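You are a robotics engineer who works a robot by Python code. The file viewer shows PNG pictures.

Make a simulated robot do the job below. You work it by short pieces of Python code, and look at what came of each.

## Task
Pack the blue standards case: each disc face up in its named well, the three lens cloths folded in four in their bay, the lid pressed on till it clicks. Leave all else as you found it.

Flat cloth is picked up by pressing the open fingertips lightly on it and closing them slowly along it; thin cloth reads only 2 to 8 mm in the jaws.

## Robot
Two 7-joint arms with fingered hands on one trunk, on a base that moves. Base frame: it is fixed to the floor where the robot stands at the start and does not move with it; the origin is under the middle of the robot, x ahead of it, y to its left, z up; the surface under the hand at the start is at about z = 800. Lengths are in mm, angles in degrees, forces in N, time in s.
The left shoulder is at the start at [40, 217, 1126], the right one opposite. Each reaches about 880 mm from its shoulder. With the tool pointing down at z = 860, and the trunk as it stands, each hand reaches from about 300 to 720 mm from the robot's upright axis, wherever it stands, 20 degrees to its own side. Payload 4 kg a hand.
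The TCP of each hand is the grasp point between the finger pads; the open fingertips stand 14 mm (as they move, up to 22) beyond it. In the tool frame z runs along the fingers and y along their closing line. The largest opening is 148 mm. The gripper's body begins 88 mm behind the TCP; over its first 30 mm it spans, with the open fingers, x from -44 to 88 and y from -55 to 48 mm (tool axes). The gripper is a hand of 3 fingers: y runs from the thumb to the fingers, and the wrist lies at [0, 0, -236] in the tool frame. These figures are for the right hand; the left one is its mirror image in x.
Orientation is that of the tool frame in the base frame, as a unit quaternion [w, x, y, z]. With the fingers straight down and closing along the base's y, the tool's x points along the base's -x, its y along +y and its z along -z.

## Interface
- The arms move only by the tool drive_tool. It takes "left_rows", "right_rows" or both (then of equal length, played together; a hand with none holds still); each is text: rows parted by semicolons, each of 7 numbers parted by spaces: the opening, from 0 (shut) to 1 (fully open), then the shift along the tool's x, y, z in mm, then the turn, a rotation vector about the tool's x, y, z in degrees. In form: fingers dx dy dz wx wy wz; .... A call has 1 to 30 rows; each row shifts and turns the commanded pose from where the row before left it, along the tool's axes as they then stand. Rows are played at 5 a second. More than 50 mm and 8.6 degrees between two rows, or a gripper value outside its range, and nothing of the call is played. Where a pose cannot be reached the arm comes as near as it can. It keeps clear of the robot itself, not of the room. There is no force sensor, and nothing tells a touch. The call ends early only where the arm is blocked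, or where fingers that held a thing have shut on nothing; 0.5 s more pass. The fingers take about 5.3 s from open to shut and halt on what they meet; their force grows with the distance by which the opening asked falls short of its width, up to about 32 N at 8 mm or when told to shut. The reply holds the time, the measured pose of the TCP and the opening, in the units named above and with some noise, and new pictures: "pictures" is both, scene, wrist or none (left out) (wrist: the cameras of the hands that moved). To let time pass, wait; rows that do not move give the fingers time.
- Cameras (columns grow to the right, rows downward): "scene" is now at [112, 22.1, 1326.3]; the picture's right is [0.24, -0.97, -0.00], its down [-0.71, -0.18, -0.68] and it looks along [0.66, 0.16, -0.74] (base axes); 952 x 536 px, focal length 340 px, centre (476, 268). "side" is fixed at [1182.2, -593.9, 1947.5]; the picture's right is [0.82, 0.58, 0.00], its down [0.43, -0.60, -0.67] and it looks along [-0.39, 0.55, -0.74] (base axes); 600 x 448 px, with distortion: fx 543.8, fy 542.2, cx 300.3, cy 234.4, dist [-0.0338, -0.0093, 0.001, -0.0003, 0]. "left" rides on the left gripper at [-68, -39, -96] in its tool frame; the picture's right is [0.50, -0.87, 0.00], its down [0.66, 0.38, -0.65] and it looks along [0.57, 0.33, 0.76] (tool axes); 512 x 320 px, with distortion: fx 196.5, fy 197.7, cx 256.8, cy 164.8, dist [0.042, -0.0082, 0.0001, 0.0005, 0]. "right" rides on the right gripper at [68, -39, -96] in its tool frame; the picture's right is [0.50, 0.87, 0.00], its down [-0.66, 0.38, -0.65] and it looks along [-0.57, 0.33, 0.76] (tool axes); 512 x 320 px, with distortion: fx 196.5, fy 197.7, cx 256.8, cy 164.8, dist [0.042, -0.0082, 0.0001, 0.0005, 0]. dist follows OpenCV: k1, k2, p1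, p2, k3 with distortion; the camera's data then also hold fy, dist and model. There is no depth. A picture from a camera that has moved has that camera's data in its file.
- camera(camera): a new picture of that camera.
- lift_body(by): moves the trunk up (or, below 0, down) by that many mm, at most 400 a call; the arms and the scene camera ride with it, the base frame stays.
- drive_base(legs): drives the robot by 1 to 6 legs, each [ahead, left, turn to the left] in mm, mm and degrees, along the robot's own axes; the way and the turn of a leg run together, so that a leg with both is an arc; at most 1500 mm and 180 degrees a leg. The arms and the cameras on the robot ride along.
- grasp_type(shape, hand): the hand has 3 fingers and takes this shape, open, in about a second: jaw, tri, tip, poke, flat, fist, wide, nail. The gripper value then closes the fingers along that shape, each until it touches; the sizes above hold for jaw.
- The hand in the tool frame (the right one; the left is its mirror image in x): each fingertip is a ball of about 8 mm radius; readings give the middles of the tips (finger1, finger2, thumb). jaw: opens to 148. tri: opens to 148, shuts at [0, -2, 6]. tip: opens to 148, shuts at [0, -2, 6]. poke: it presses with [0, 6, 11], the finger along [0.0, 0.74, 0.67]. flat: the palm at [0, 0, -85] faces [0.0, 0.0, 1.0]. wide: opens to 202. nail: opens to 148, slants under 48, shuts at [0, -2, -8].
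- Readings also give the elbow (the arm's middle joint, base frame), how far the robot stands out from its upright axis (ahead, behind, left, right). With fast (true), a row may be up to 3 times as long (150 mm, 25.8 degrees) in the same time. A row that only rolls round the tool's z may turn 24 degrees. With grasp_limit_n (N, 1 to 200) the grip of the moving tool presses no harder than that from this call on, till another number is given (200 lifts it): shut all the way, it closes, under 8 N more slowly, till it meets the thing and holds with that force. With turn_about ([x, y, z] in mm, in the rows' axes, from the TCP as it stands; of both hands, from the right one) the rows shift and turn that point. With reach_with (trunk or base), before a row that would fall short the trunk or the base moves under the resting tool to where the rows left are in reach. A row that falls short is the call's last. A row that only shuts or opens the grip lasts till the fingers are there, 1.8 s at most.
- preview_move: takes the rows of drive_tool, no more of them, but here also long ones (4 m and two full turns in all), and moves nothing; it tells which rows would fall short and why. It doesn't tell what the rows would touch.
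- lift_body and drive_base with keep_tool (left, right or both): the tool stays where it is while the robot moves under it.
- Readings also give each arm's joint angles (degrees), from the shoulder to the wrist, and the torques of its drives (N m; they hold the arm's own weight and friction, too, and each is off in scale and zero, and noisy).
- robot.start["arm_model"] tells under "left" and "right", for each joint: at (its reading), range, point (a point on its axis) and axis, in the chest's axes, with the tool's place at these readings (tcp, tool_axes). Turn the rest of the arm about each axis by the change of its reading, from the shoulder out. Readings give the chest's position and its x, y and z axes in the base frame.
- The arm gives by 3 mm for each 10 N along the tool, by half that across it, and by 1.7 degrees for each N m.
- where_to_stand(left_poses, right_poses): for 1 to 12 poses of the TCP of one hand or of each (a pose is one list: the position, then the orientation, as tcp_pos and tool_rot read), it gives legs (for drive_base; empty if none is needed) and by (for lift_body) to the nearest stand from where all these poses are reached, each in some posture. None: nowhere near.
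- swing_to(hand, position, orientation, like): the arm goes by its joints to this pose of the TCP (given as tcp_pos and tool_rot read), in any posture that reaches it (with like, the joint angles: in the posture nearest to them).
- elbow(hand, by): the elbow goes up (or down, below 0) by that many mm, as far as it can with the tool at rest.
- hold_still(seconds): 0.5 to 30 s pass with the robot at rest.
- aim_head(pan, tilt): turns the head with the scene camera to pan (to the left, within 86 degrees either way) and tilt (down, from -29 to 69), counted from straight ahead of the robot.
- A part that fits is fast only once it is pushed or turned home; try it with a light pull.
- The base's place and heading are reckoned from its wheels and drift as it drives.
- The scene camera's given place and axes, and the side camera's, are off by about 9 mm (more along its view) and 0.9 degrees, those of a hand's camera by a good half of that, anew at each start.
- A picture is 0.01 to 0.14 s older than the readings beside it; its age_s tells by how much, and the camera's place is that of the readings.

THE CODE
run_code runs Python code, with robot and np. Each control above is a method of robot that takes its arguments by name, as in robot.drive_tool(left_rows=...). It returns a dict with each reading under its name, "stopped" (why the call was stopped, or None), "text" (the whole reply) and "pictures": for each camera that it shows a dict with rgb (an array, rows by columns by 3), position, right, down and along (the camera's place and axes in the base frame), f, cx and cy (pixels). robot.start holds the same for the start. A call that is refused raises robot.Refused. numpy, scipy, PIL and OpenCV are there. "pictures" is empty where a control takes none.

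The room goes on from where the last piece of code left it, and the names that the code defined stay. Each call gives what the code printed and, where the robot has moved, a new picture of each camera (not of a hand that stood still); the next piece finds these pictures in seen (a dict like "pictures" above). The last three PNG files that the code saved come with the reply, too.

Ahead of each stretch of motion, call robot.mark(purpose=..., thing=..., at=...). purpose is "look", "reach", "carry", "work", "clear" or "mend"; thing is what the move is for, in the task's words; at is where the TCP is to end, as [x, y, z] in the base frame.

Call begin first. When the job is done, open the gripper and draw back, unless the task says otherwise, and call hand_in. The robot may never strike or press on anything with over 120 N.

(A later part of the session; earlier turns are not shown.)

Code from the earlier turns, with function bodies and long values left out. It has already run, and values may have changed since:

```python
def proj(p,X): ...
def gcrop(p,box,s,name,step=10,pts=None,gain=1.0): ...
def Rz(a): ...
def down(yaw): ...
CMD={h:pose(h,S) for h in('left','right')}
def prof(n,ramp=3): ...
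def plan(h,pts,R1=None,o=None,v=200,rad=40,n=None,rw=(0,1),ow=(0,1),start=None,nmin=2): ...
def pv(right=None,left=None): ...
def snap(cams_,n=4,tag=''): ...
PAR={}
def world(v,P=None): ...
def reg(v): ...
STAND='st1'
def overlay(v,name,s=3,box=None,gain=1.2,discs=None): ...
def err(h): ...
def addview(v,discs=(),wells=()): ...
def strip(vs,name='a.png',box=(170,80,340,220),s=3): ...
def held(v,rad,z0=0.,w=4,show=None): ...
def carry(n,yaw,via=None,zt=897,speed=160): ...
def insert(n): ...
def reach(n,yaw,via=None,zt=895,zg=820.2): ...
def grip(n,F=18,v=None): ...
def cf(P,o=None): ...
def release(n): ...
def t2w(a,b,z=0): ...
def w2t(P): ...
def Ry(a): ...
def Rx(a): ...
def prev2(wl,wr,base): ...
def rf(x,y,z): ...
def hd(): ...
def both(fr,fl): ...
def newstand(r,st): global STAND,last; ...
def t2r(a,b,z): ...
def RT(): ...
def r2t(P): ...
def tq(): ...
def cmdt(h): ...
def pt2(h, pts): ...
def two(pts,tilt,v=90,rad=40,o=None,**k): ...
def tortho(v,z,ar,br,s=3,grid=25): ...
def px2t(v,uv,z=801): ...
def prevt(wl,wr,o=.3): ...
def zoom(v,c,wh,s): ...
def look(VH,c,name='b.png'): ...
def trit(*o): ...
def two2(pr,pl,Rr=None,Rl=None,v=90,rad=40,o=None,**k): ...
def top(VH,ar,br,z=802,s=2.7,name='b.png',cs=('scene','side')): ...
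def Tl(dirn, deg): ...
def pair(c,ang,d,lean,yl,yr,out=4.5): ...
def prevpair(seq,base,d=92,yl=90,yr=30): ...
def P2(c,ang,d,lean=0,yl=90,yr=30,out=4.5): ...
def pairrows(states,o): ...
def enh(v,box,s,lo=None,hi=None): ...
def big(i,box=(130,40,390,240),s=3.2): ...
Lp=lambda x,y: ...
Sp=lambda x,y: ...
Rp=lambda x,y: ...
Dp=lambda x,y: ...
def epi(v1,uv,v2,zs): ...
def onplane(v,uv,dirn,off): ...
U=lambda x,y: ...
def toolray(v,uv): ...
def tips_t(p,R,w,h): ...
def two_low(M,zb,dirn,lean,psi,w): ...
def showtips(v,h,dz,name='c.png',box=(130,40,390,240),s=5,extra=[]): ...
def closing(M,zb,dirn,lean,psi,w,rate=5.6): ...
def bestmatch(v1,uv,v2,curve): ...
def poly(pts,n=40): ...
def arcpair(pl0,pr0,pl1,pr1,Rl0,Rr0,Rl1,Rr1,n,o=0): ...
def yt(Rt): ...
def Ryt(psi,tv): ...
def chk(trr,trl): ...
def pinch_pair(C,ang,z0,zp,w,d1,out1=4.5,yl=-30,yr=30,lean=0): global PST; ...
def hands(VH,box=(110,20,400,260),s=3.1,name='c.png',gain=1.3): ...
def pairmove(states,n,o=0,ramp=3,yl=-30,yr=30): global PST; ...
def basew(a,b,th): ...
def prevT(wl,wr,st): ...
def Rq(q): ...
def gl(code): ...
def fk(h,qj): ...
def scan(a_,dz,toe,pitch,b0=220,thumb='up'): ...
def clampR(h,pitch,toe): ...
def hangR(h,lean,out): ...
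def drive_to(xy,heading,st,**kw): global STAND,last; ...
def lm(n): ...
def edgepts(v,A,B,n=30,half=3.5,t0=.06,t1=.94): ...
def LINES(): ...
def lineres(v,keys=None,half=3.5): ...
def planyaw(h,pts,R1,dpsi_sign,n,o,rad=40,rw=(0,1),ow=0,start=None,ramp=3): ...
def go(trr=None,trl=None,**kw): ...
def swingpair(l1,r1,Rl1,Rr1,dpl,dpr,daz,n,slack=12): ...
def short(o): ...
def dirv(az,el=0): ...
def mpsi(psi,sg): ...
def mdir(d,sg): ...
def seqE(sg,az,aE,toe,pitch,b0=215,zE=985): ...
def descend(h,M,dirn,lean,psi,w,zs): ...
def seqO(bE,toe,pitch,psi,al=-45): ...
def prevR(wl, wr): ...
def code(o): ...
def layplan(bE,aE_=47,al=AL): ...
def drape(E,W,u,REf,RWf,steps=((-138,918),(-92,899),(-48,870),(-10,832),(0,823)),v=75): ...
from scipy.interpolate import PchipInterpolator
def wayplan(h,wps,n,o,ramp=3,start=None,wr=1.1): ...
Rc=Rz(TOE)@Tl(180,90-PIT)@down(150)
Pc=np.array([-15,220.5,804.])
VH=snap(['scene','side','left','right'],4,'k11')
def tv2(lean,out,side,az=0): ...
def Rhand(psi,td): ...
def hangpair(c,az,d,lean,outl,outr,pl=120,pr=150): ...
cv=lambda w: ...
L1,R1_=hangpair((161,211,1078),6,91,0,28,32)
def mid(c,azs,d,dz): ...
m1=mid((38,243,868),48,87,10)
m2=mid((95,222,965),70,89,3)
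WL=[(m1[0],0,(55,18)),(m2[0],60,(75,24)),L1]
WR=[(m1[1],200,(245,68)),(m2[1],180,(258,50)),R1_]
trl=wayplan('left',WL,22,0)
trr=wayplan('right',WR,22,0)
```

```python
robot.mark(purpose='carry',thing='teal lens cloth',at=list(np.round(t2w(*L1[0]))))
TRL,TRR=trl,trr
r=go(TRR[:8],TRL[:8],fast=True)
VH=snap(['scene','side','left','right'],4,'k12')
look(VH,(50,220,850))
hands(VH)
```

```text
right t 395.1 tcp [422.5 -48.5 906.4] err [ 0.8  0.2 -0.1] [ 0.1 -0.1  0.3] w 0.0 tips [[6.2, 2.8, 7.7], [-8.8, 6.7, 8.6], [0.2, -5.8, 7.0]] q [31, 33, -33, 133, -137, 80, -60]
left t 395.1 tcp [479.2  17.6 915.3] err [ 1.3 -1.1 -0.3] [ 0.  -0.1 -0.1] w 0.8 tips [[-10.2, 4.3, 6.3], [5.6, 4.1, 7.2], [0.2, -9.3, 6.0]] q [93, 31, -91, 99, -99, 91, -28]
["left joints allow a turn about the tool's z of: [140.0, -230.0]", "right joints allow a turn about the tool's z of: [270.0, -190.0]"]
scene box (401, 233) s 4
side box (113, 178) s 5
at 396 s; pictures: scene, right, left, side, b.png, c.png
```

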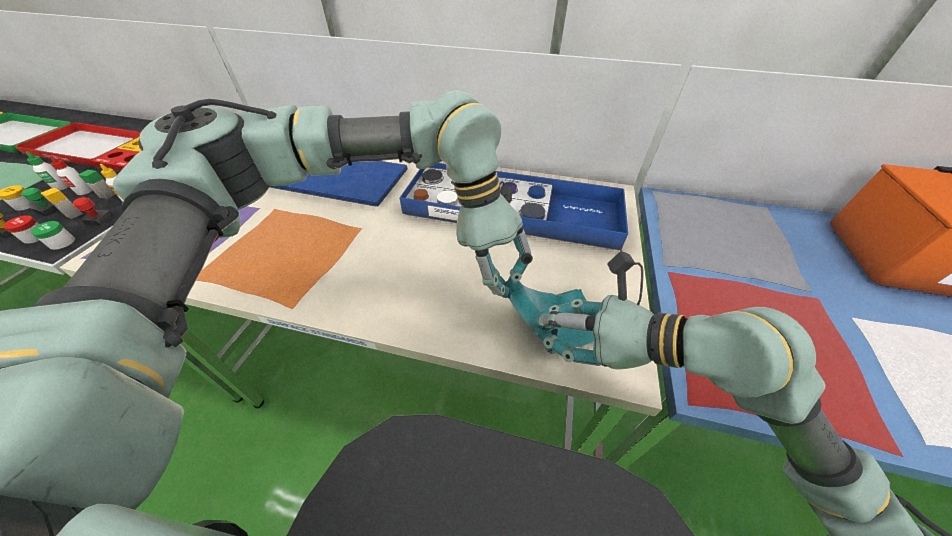

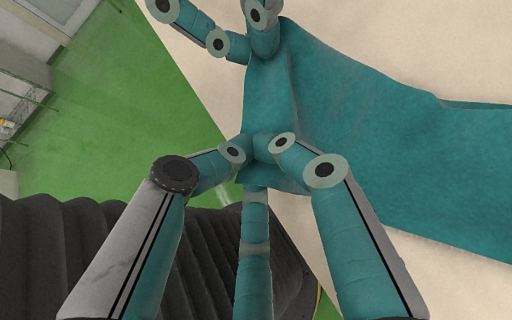

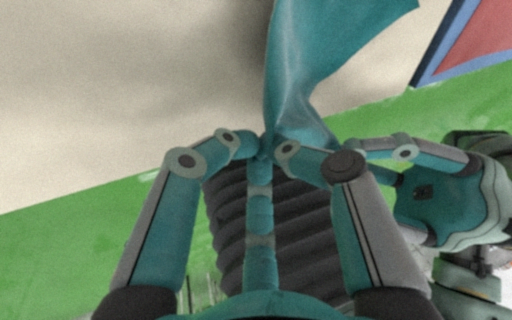

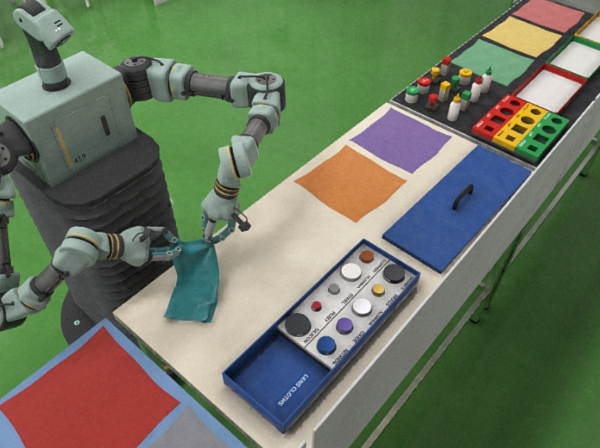

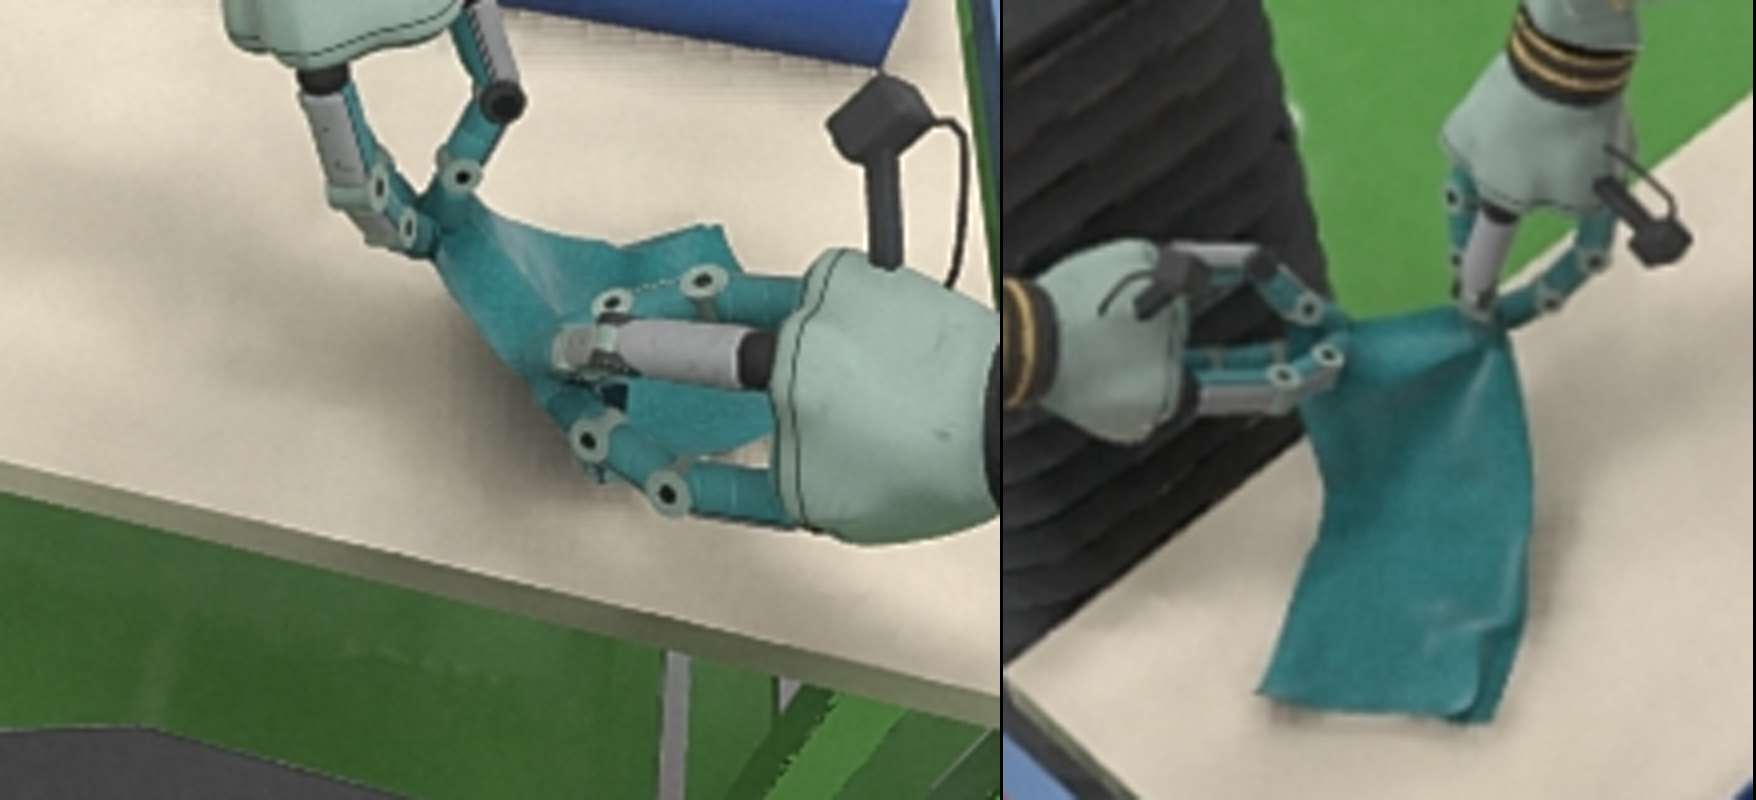

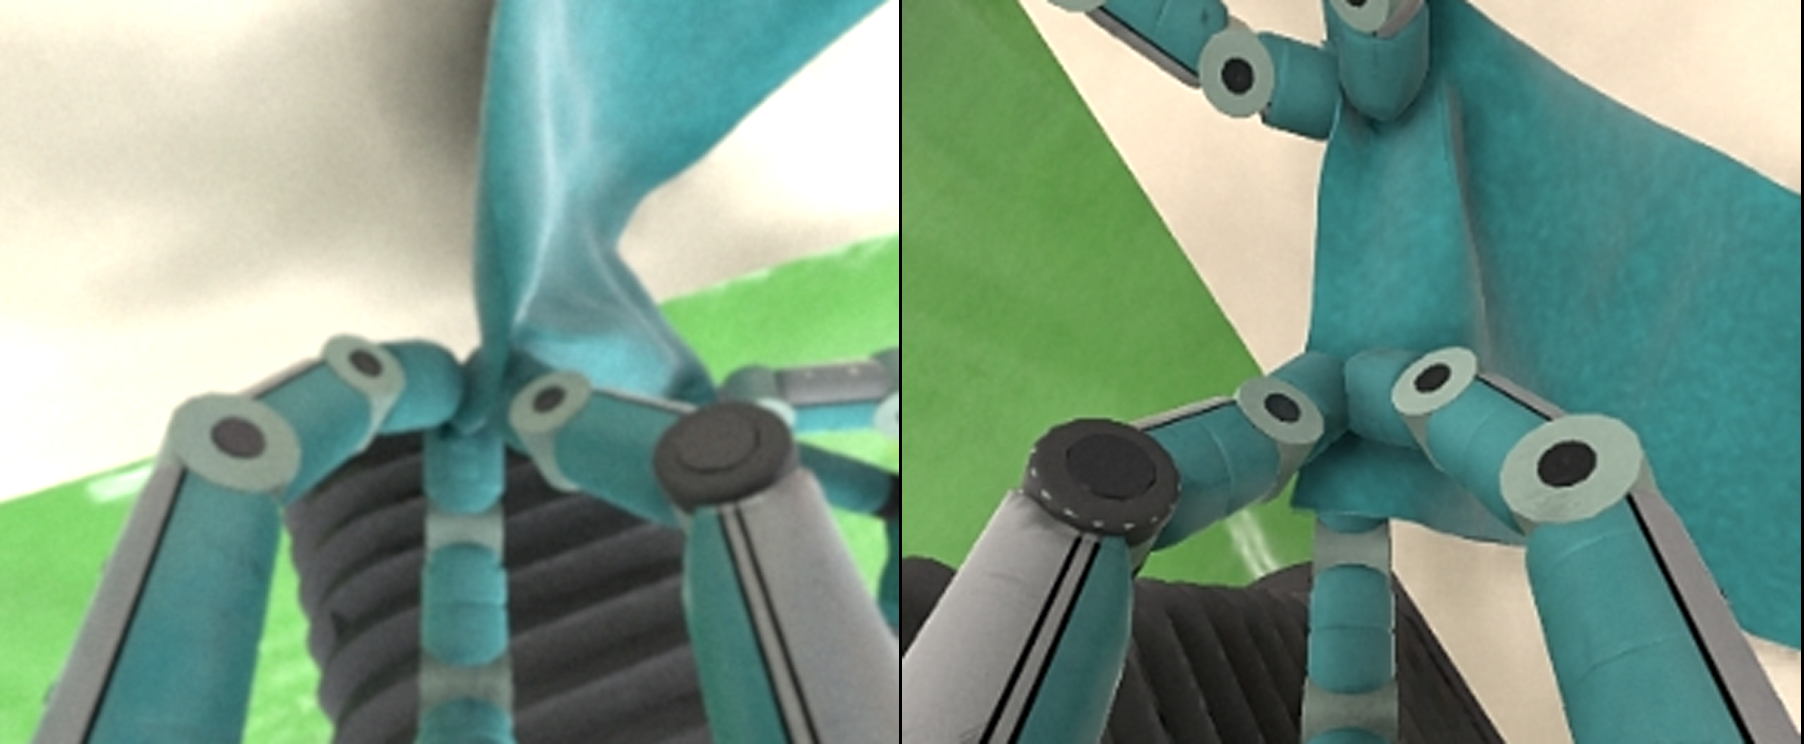

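```python
r=go(TRR[8:],TRL[8:],fast=True)
print(r['right_elbow'],r['left_elbow'])
VH=snap(['scene','side','left','right'],4,'k13')
look(VH,(160,211,960))
hands(VH)
```

```text
right t 402.0 tcp [ 547.9  -90.6 1078.6] err [0.6 1.4 0.6] [0.3 0.2 0.2] w 0.0 tips [[6.2, 2.8, 7.7], [-8.8, 6.7, 8.6], [-0.9, -6.1, 7.1]] q [88, 22, -52, 77, -123, 125, -50]
left t 402.0 tcp [ 548.4   -2.8 1079.1] err [ 2.3 -1.8  1.1] [-0.2  0.1  0.1] w 0.6 tips [[-11.3, 2.8, 6.3], [5.6, 4.1, 7.2], [0.2, -9.3, 6.0]] q [103, 29, -79, 86, -98, 98, 68]
["left joints allow a turn about the tool's z of: [240.0, -110.0]", "right joints allow a turn about the tool's z of: [240.0, -120.0]"]
[362.0, -360.0, 1126.0] [405.0, 337.0, 1202.0]
scene box (425, 139) s 4
side box (135, 174) s 5
at 403 s; pictures: scene, right, left, side, b.png, c.png
```

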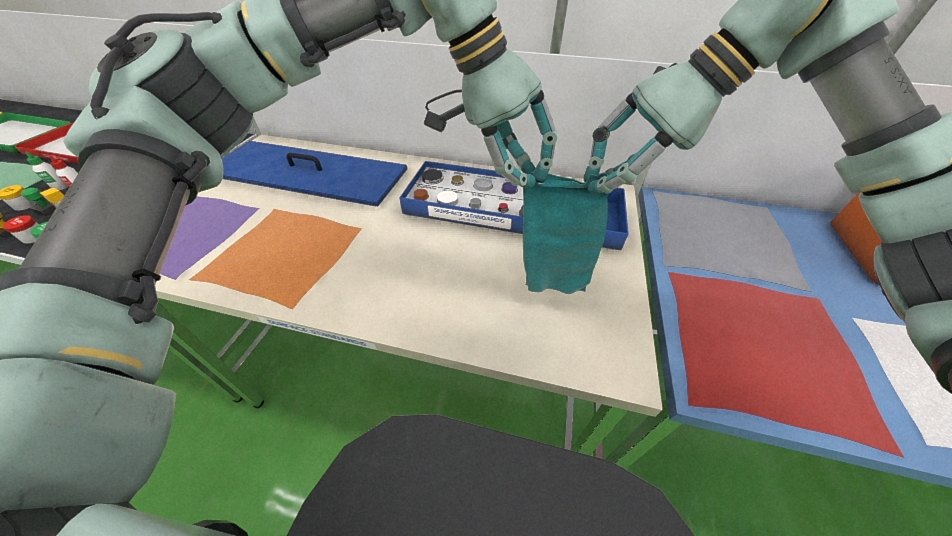

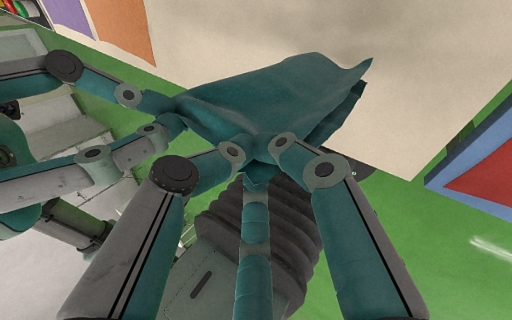

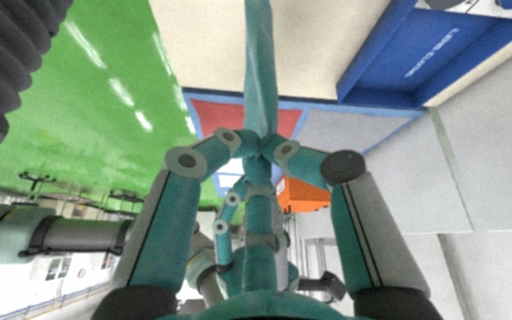

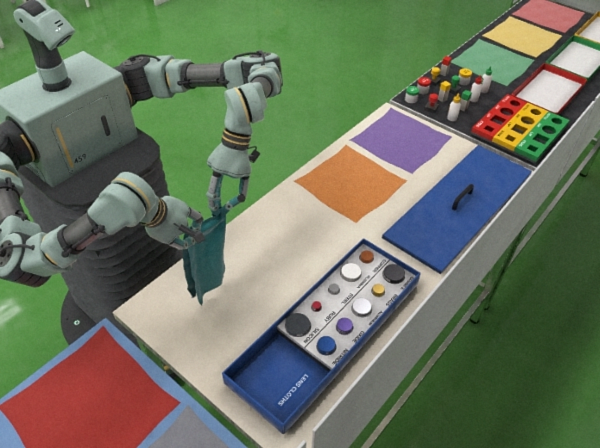

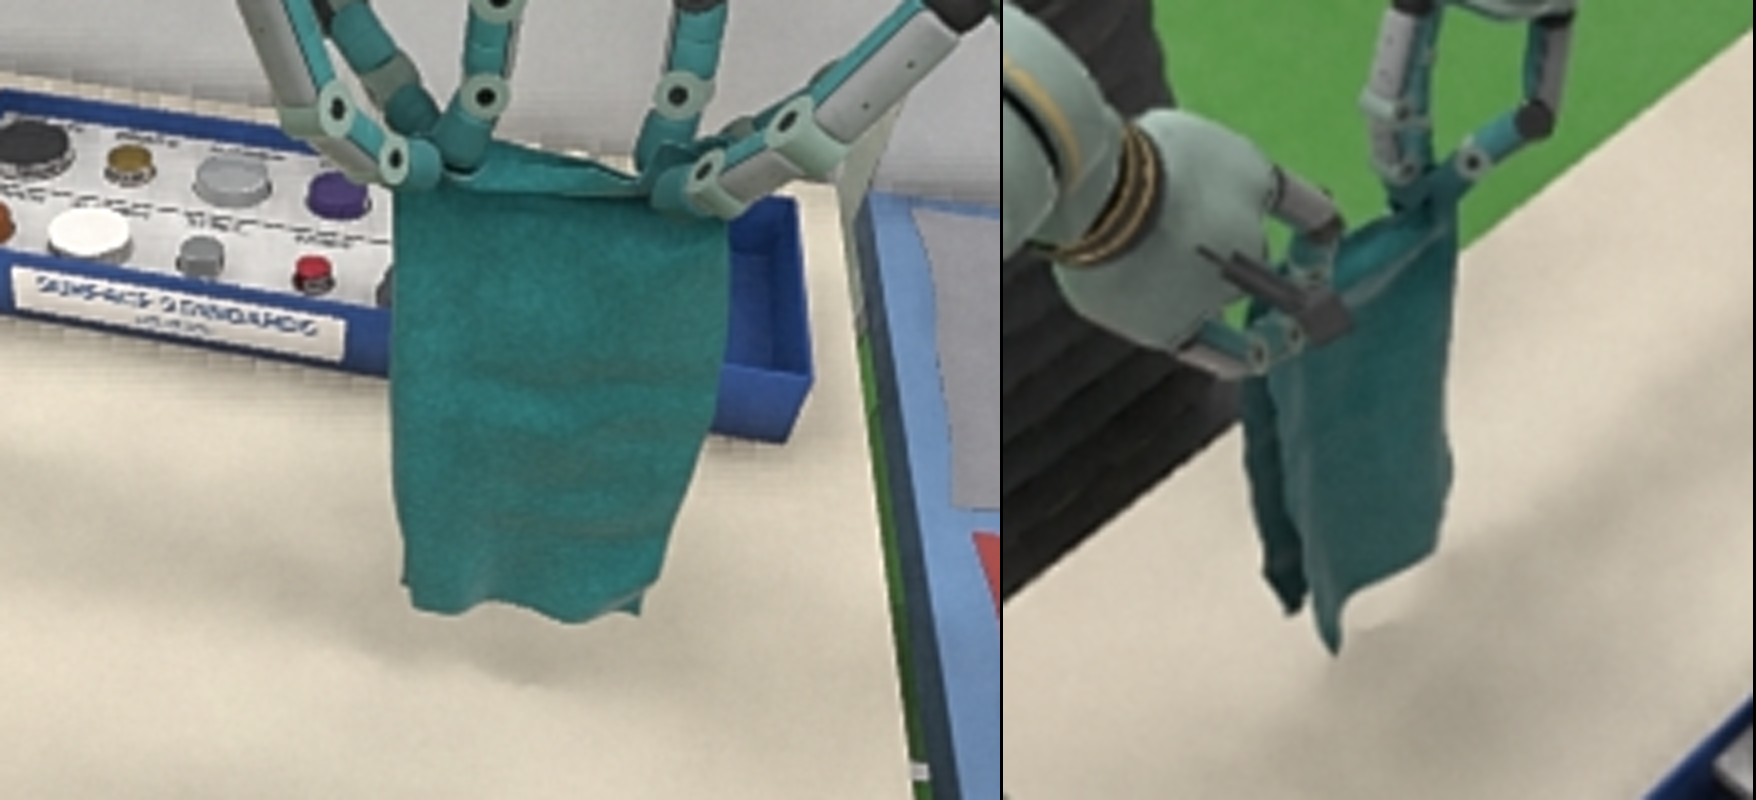

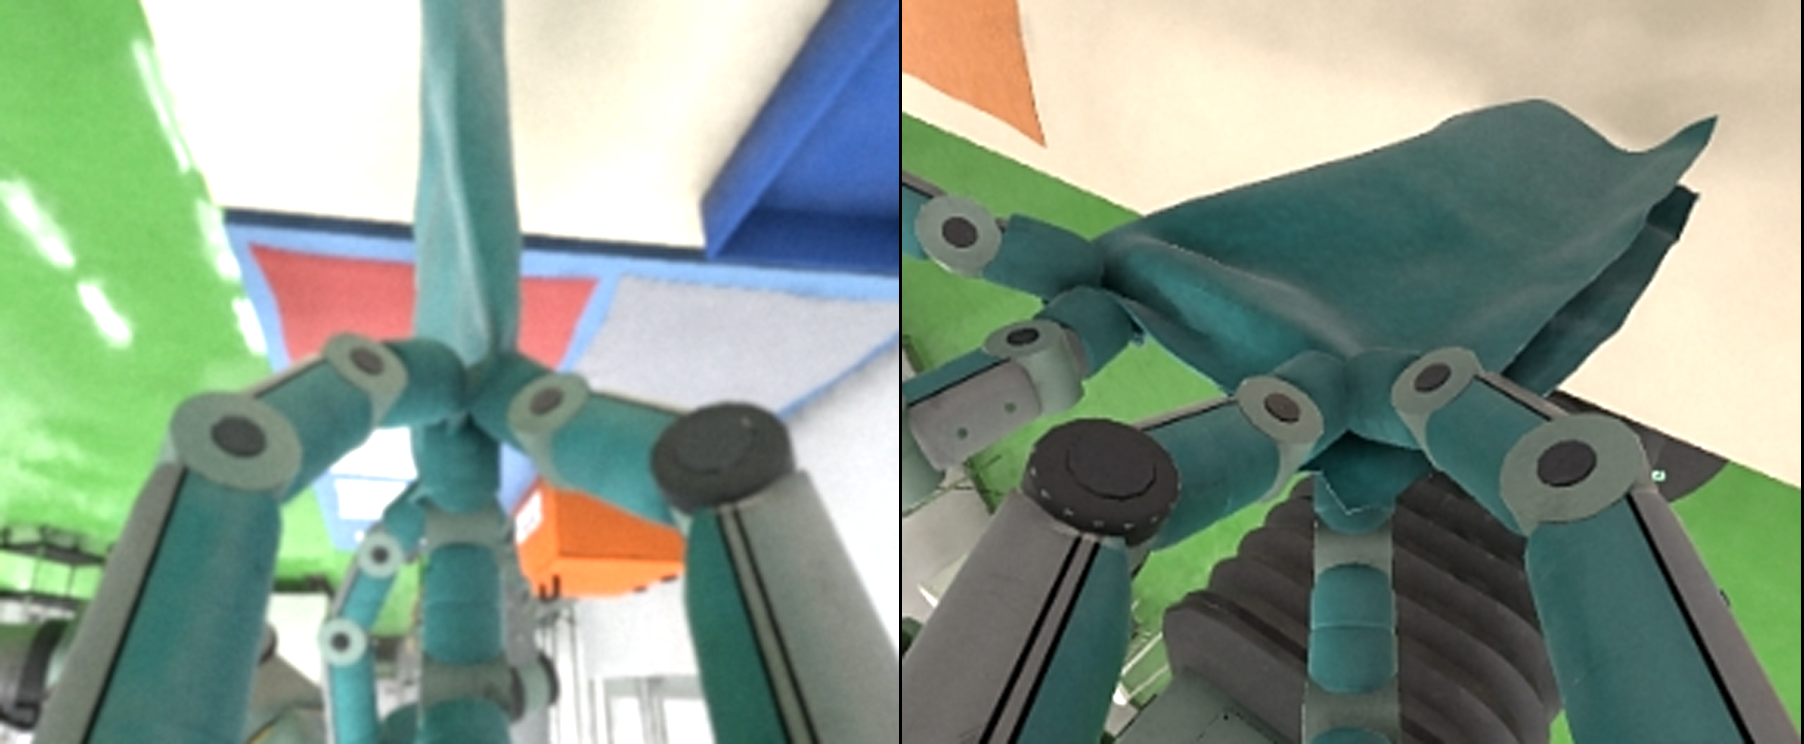

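```python
def onplane(v,uv,c,az):
    A=np.r_[px2t(v,uv,800)[0],800]; B=np.r_[px2t(v,uv,1000)[0],1000]; n=dirv(az); t=((np.array(c)-A)@n)/((B-A)@n); P=A+t*(B-A)
    return np.round([(P-c)@dirv(az+90),P[2]],1)
zs=lambda x,y,b=(425,139),s=4:(b[0]+x/s-.5,b[1]+y/s-.5)
for nm,xy in dict(tl=(395,195),tr=(727,222),ml=(391,400),mr=(718,380),bl=(403,582),bl2=(415,608),bm=(575,622),br=(657,580),br2=(640,614)).items():
    print(nm,onplane(VH['scene'],zs(*xy),np.array([161,211,1078.]),6))
sd=lambda x,y:zs(x-1003,y,(135,174),5); hr=lambda x,y:(110+(x-902)/3.1-.35,20+y/3.1-.35)
print('far corner',trit((VH['side'],sd(1335,655)),(VH['right'],hr(1717,116))))
print('near corner',trit((VH['side'],sd(1295,613)),(VH['right'],hr(1698,193))))
print('closed',trit((VH['side'],sd(1438,548)),(VH['scene'],zs(403,582))))
def baypose(a,z,lean,ol,orr,bc=139,d=90): return hangpair((a,bc,z),0,d,lean,ol,orr)
S=[baypose(290,1078,0,28,32),baypose(395,1072,16,25,28),baypose(420,1030,20,24,26),baypose(505,925,33,20,22),baypose(450,875,20,19,20),baypose(392,846,8,18,18)]
print(code(prevT([cv(s[0]) for s in S],[cv(s[1]) for s in S],(-254,200,-6))))
```

```text
tl [  53.  1052.4]
tr [ -62.  1052.8]
ml [ 44.2 956.4]
mr [-78.1 982.8]
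bl [ 27.  846.3]
bl2 [ 19.4 828.8]
bm [-54.5 831.6]
br [-83.5 866.4]
br2 [-81.7 842.3]
far corner (array([183.3, 141.9, 852.6]), np.float64(0.5))
near corner (array([163.8, 136. , 875.7]), np.float64(0.8))
closed (array([164.4, 232.3, 835.9]), np.float64(2.8))
ok
at 405 s; pictures: scene, side
```

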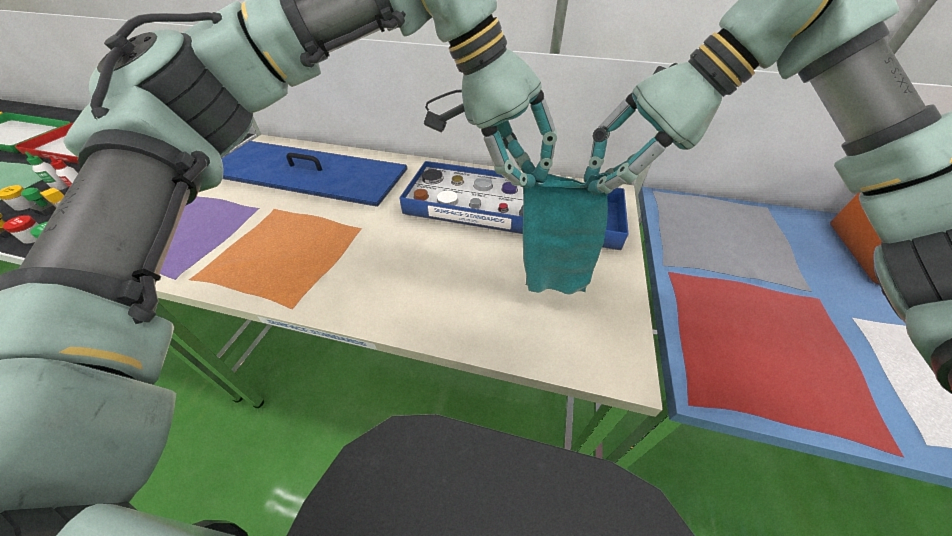

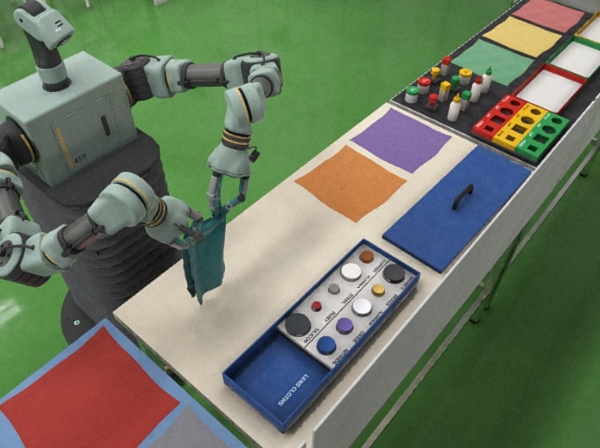

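```python
robot.mark(purpose='carry',thing='teal lens cloth',at=list(np.round(t2w(290,139,1078))))
r=drive_to(t2w(-254,200),-11.3,'st6')
VH=snap(['scene','side'],4,'k14')
print(cmdt('left'),cmdt('right'))
print(lineres(VH['scene']))
overlay(VH['scene'],'b.png',s=3,box=(250,130,720,400))
```

```text
leg [129.5  -5.2] -5.710684309710588 wanted [132.4 -19.7] got [130.0, -18.8, -10.9] None
[ 287.4  190.4 1079. ] [ 287.   102.4 1079.2]
{'front': (9, 1.4, 0.1), 'right': (30, 1.0, 0.2), 'cfar': (23, -1.2, 0.1), 'cleft': (30, 0.5, 0.2), 'cbot': (24, -1.6, 0.1)}
Traceback (most recent call last):
  File "code162", line 6, in <module>
    overlay(VH['scene'],'b.png',s=3,box=(250,130,720,400))
    ~~~~~~~^^^^^^^^^^^^^^^^^^^^^^^^^^^^^^^^^^^^^^^^^^^^^^^
  File "code17", line 13, in overlay
    X.append([np.r_[PAR['p_'+n],zof(PAR,obs[n][0])] for n in names if 'p_'+n in PAR]); X=np.concatenate(X)
                                                                                         ~~~~~~~~~~~~~~^^^
ValueError: all the input arrays must have same number of dimensions, but the array at index 0 has 2 dimension(s) and the array at index 20 has 1 dimension(s)
at 408 s; pictures: scene, right, left, side
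```

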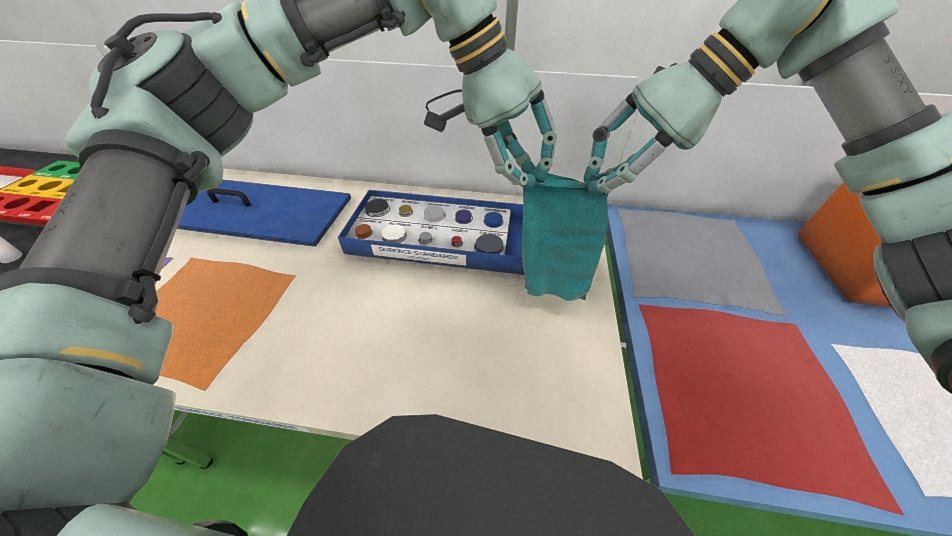

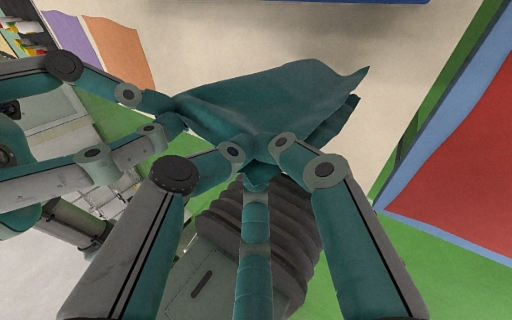

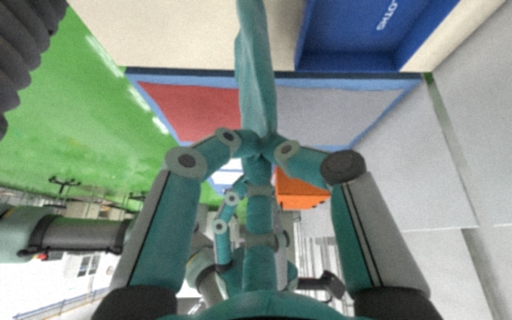

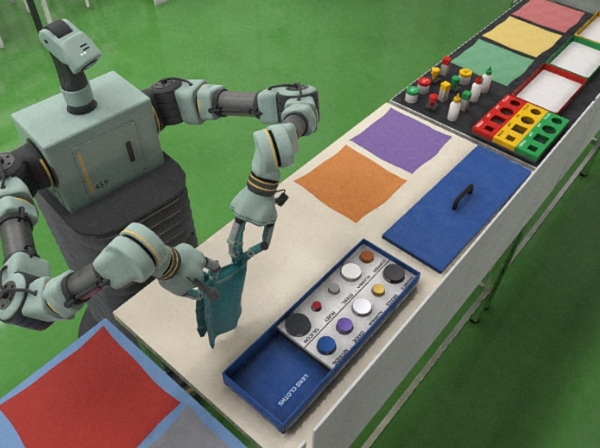

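```python
print(PAR['st5'],PAR['st6'])
VH=snap(['scene','side','left','right'],4,'k15')
look(VH,(287,146,960)); hands(VH)
```

```text
[ 2.8 -1.9 -0.1] [ 2.7 -2.1 -0.1]
scene box (425, 139) s 4
side box (153, 221) s 5
at 411 s; pictures: b.png, c.png
```

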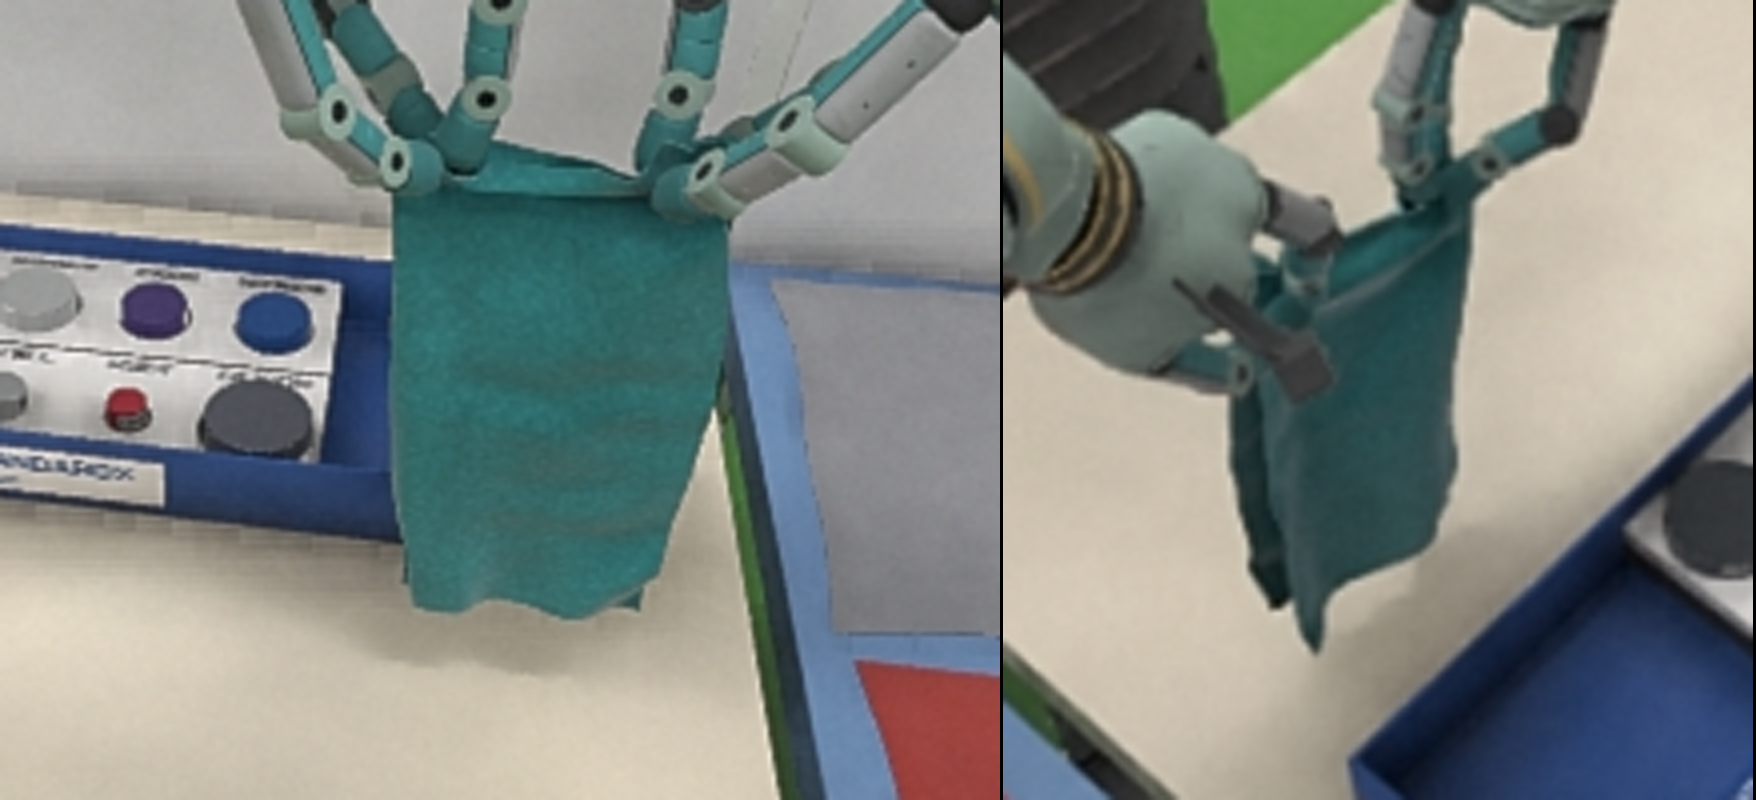

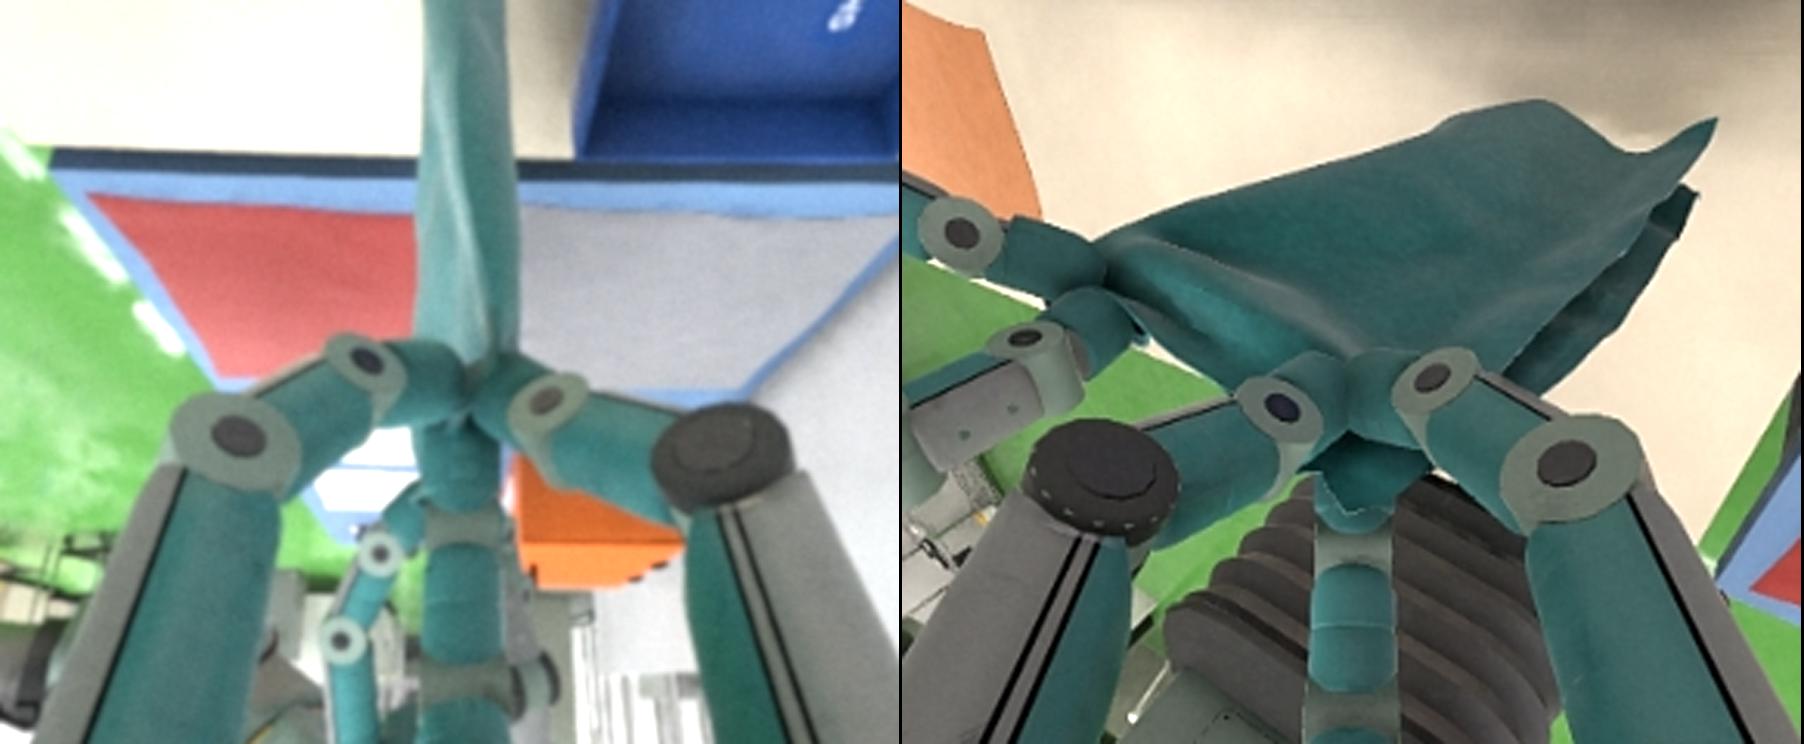

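```python
from scipy.optimize import least_squares
BIAS=dict(front=-.3,right=-.4,cfar=-.75,cleft=-.6,cright=1.,cbot=-1.)
def fitstand(v,keys=None,half=4.5,apply=True):
    for it in range(2):
        Ed={k:edgepts(v,A,B,half=half) for k,(A,B) in LINES().items() if not keys or k in keys}; s0=PAR[STAND].copy()
        def f(d):
            P=dict(PAR); P[STAND]=s0+d; q=world(reg(v),P)
            return np.r_[[ (u-proj(q,x[None])[0])@n_-BIAS[k] for k,E_ in Ed.items() if len(E_)>4 for x,u,n_ in E_],d/[8,8,.8]]
        d=least_squares(f,np.zeros(3),loss='soft_l1',f_scale=.4).x; print('stand shift',np.round(d,2))
        if not apply: return d
        PAR[STAND]=s0+d
    print(lineres(v))
fitstand(VH['scene'])
print(cmdt('left'),cmdt('right'))
def bayp(a,z,lean,ol,orr,bc=144,d=85,e=(0,5)):
    L,R_=hangpair((a,bc,z),0,d,lean,ol,orr); de=np.array([e[0],0,e[1]])
    return (L[0]+de,)+L[1:],(R_[0]-de,)+R_[1:]
def pairway(S,n,o=0,ramp=3):
    # same timing for both hands
    out={}
    V={}
    for h,i in(('left',0),('right',1)):
        p0,R0=CMD[h]; ps0,t0=yt(RT().T@R0); ps0+=360*np.round((S[0][i][1]-ps0)/360)
        V[h]=np.array([np.r_[r2t(p0),ps0,t0]]+[np.r_[s[i][0],s[i][1],s[i][2][1]*np.cos(np.radians(s[i][2][0])),s[i][2][1]*np.sin(np.radians(s[i][2][0]))] for s in S])
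    s=np.r_[0,np.cumsum(np.maximum(*[np.linalg.norm(np.diff(V[h],axis=0),axis=1) for h in V]))]
    for h in V:
        f=PchipInterpolator(s,V[h]); out[h]=[]
        for i,t in enumerate(prof(n,ramp)):
            x=f(min(t,1)*s[-1]); out[h].append((o[min(i,len(o)-1)] if hasattr(o,'__len__') else o,t2r(*x[:3]),RT()@Ryt(x[3],x[4:])))
    return out['right'],out['left']
S1=[bayp(330,1056,5,27,31,e=(0,3)),bayp(385,1040,13,26,29),bayp(425,1010,19,24,27),bayp(465,982,25,23,25,d=84),bayp(503,975,31,22,24,d=84,e=(1,5))]
trr,trl=pairway(S1,19); chk(trr,trl); print(pv(trr,trl))
```

```text
stand shift [-1.7  2.4  0. ]
stand shift [-0.1 -0.1  0. ]
{'front': (9, -0.4, 0.0), 'right': (30, -0.45, 0.15), 'cfar': (23, -0.7, 0.1), 'cleft': (30, -0.6, 0.2), 'cbot': (24, -1.0, 0.3)}
[ 285.5  193.1 1079. ] [ 285.1  105.1 1079.2]
right max step 15.7 max turn 2.2 19
left max step 15.6 max turn 2.2 19
dist [88. 87. 86. 85. 85. 85. 85. 86. 86. 86. 86. 86. 85. 85. 85. 85. 85. 85. 85.]
every row is in reach
at 414 s; pictures: scene, side
```

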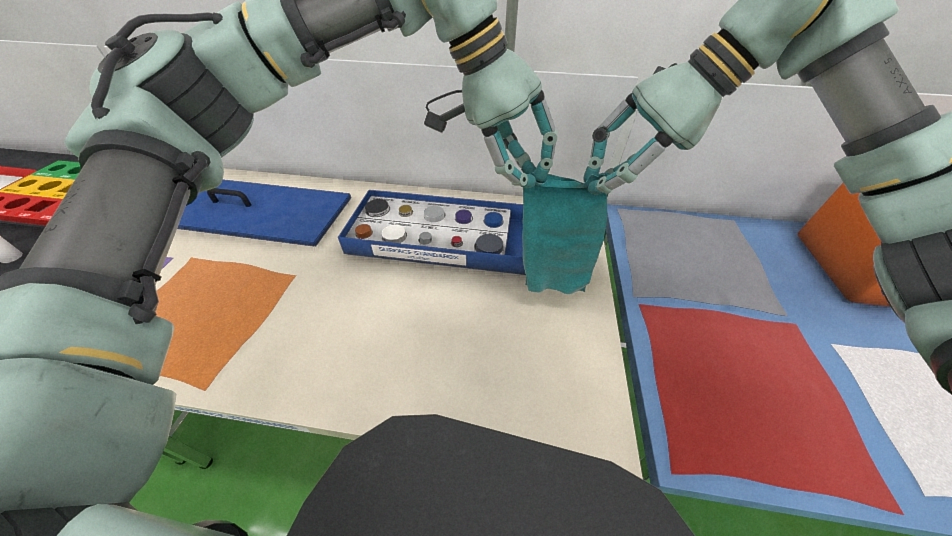

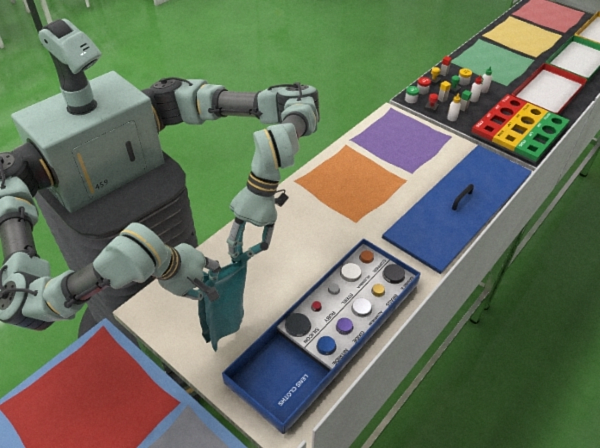

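```python
robot.mark(purpose='carry',thing='teal lens cloth',at=list(np.round(t2w(*S1[-1][0][0]))))
r=go(trr,trl)
VH=snap(['scene','side','left','right'],4,'k16')
look(VH,(440,140,860)); hands(VH,box=(110,0,400,240))
```

```text
right t 418.5 tcp [ 879.7 -189.1  969.8] err [ 1.7 -0.  -0.2] [0.3 0.1 0.2] w 0.0 tips [[6.2, 2.8, 7.7], [-9.2, 7.8, 8.0], [-0.3, -4.8, 6.9]] q [81, 7, -52, 45, -138, 83, -61]
left t 418.5 tcp [ 888.7 -106.1  979.7] err [ 1.  -0.5 -0.3] [-0.2  0.2  0.1] w 0.6 tips [[-11.9, 4.1, 6.1], [5.6, 4.1, 7.2], [0.2, -8.5, 6.3]] q [93, 16, -85, 58, -118, 69, 60]
["left joints allow a turn about the tool's z of: [230.0, -130.0]", "right joints allow a turn about the tool's z of: [240.0, -110.0]"]
scene box (421, 127) s 4
side box (204, 286) s 5
at 419 s; pictures: scene, right, left, side, b.png, c.png
```

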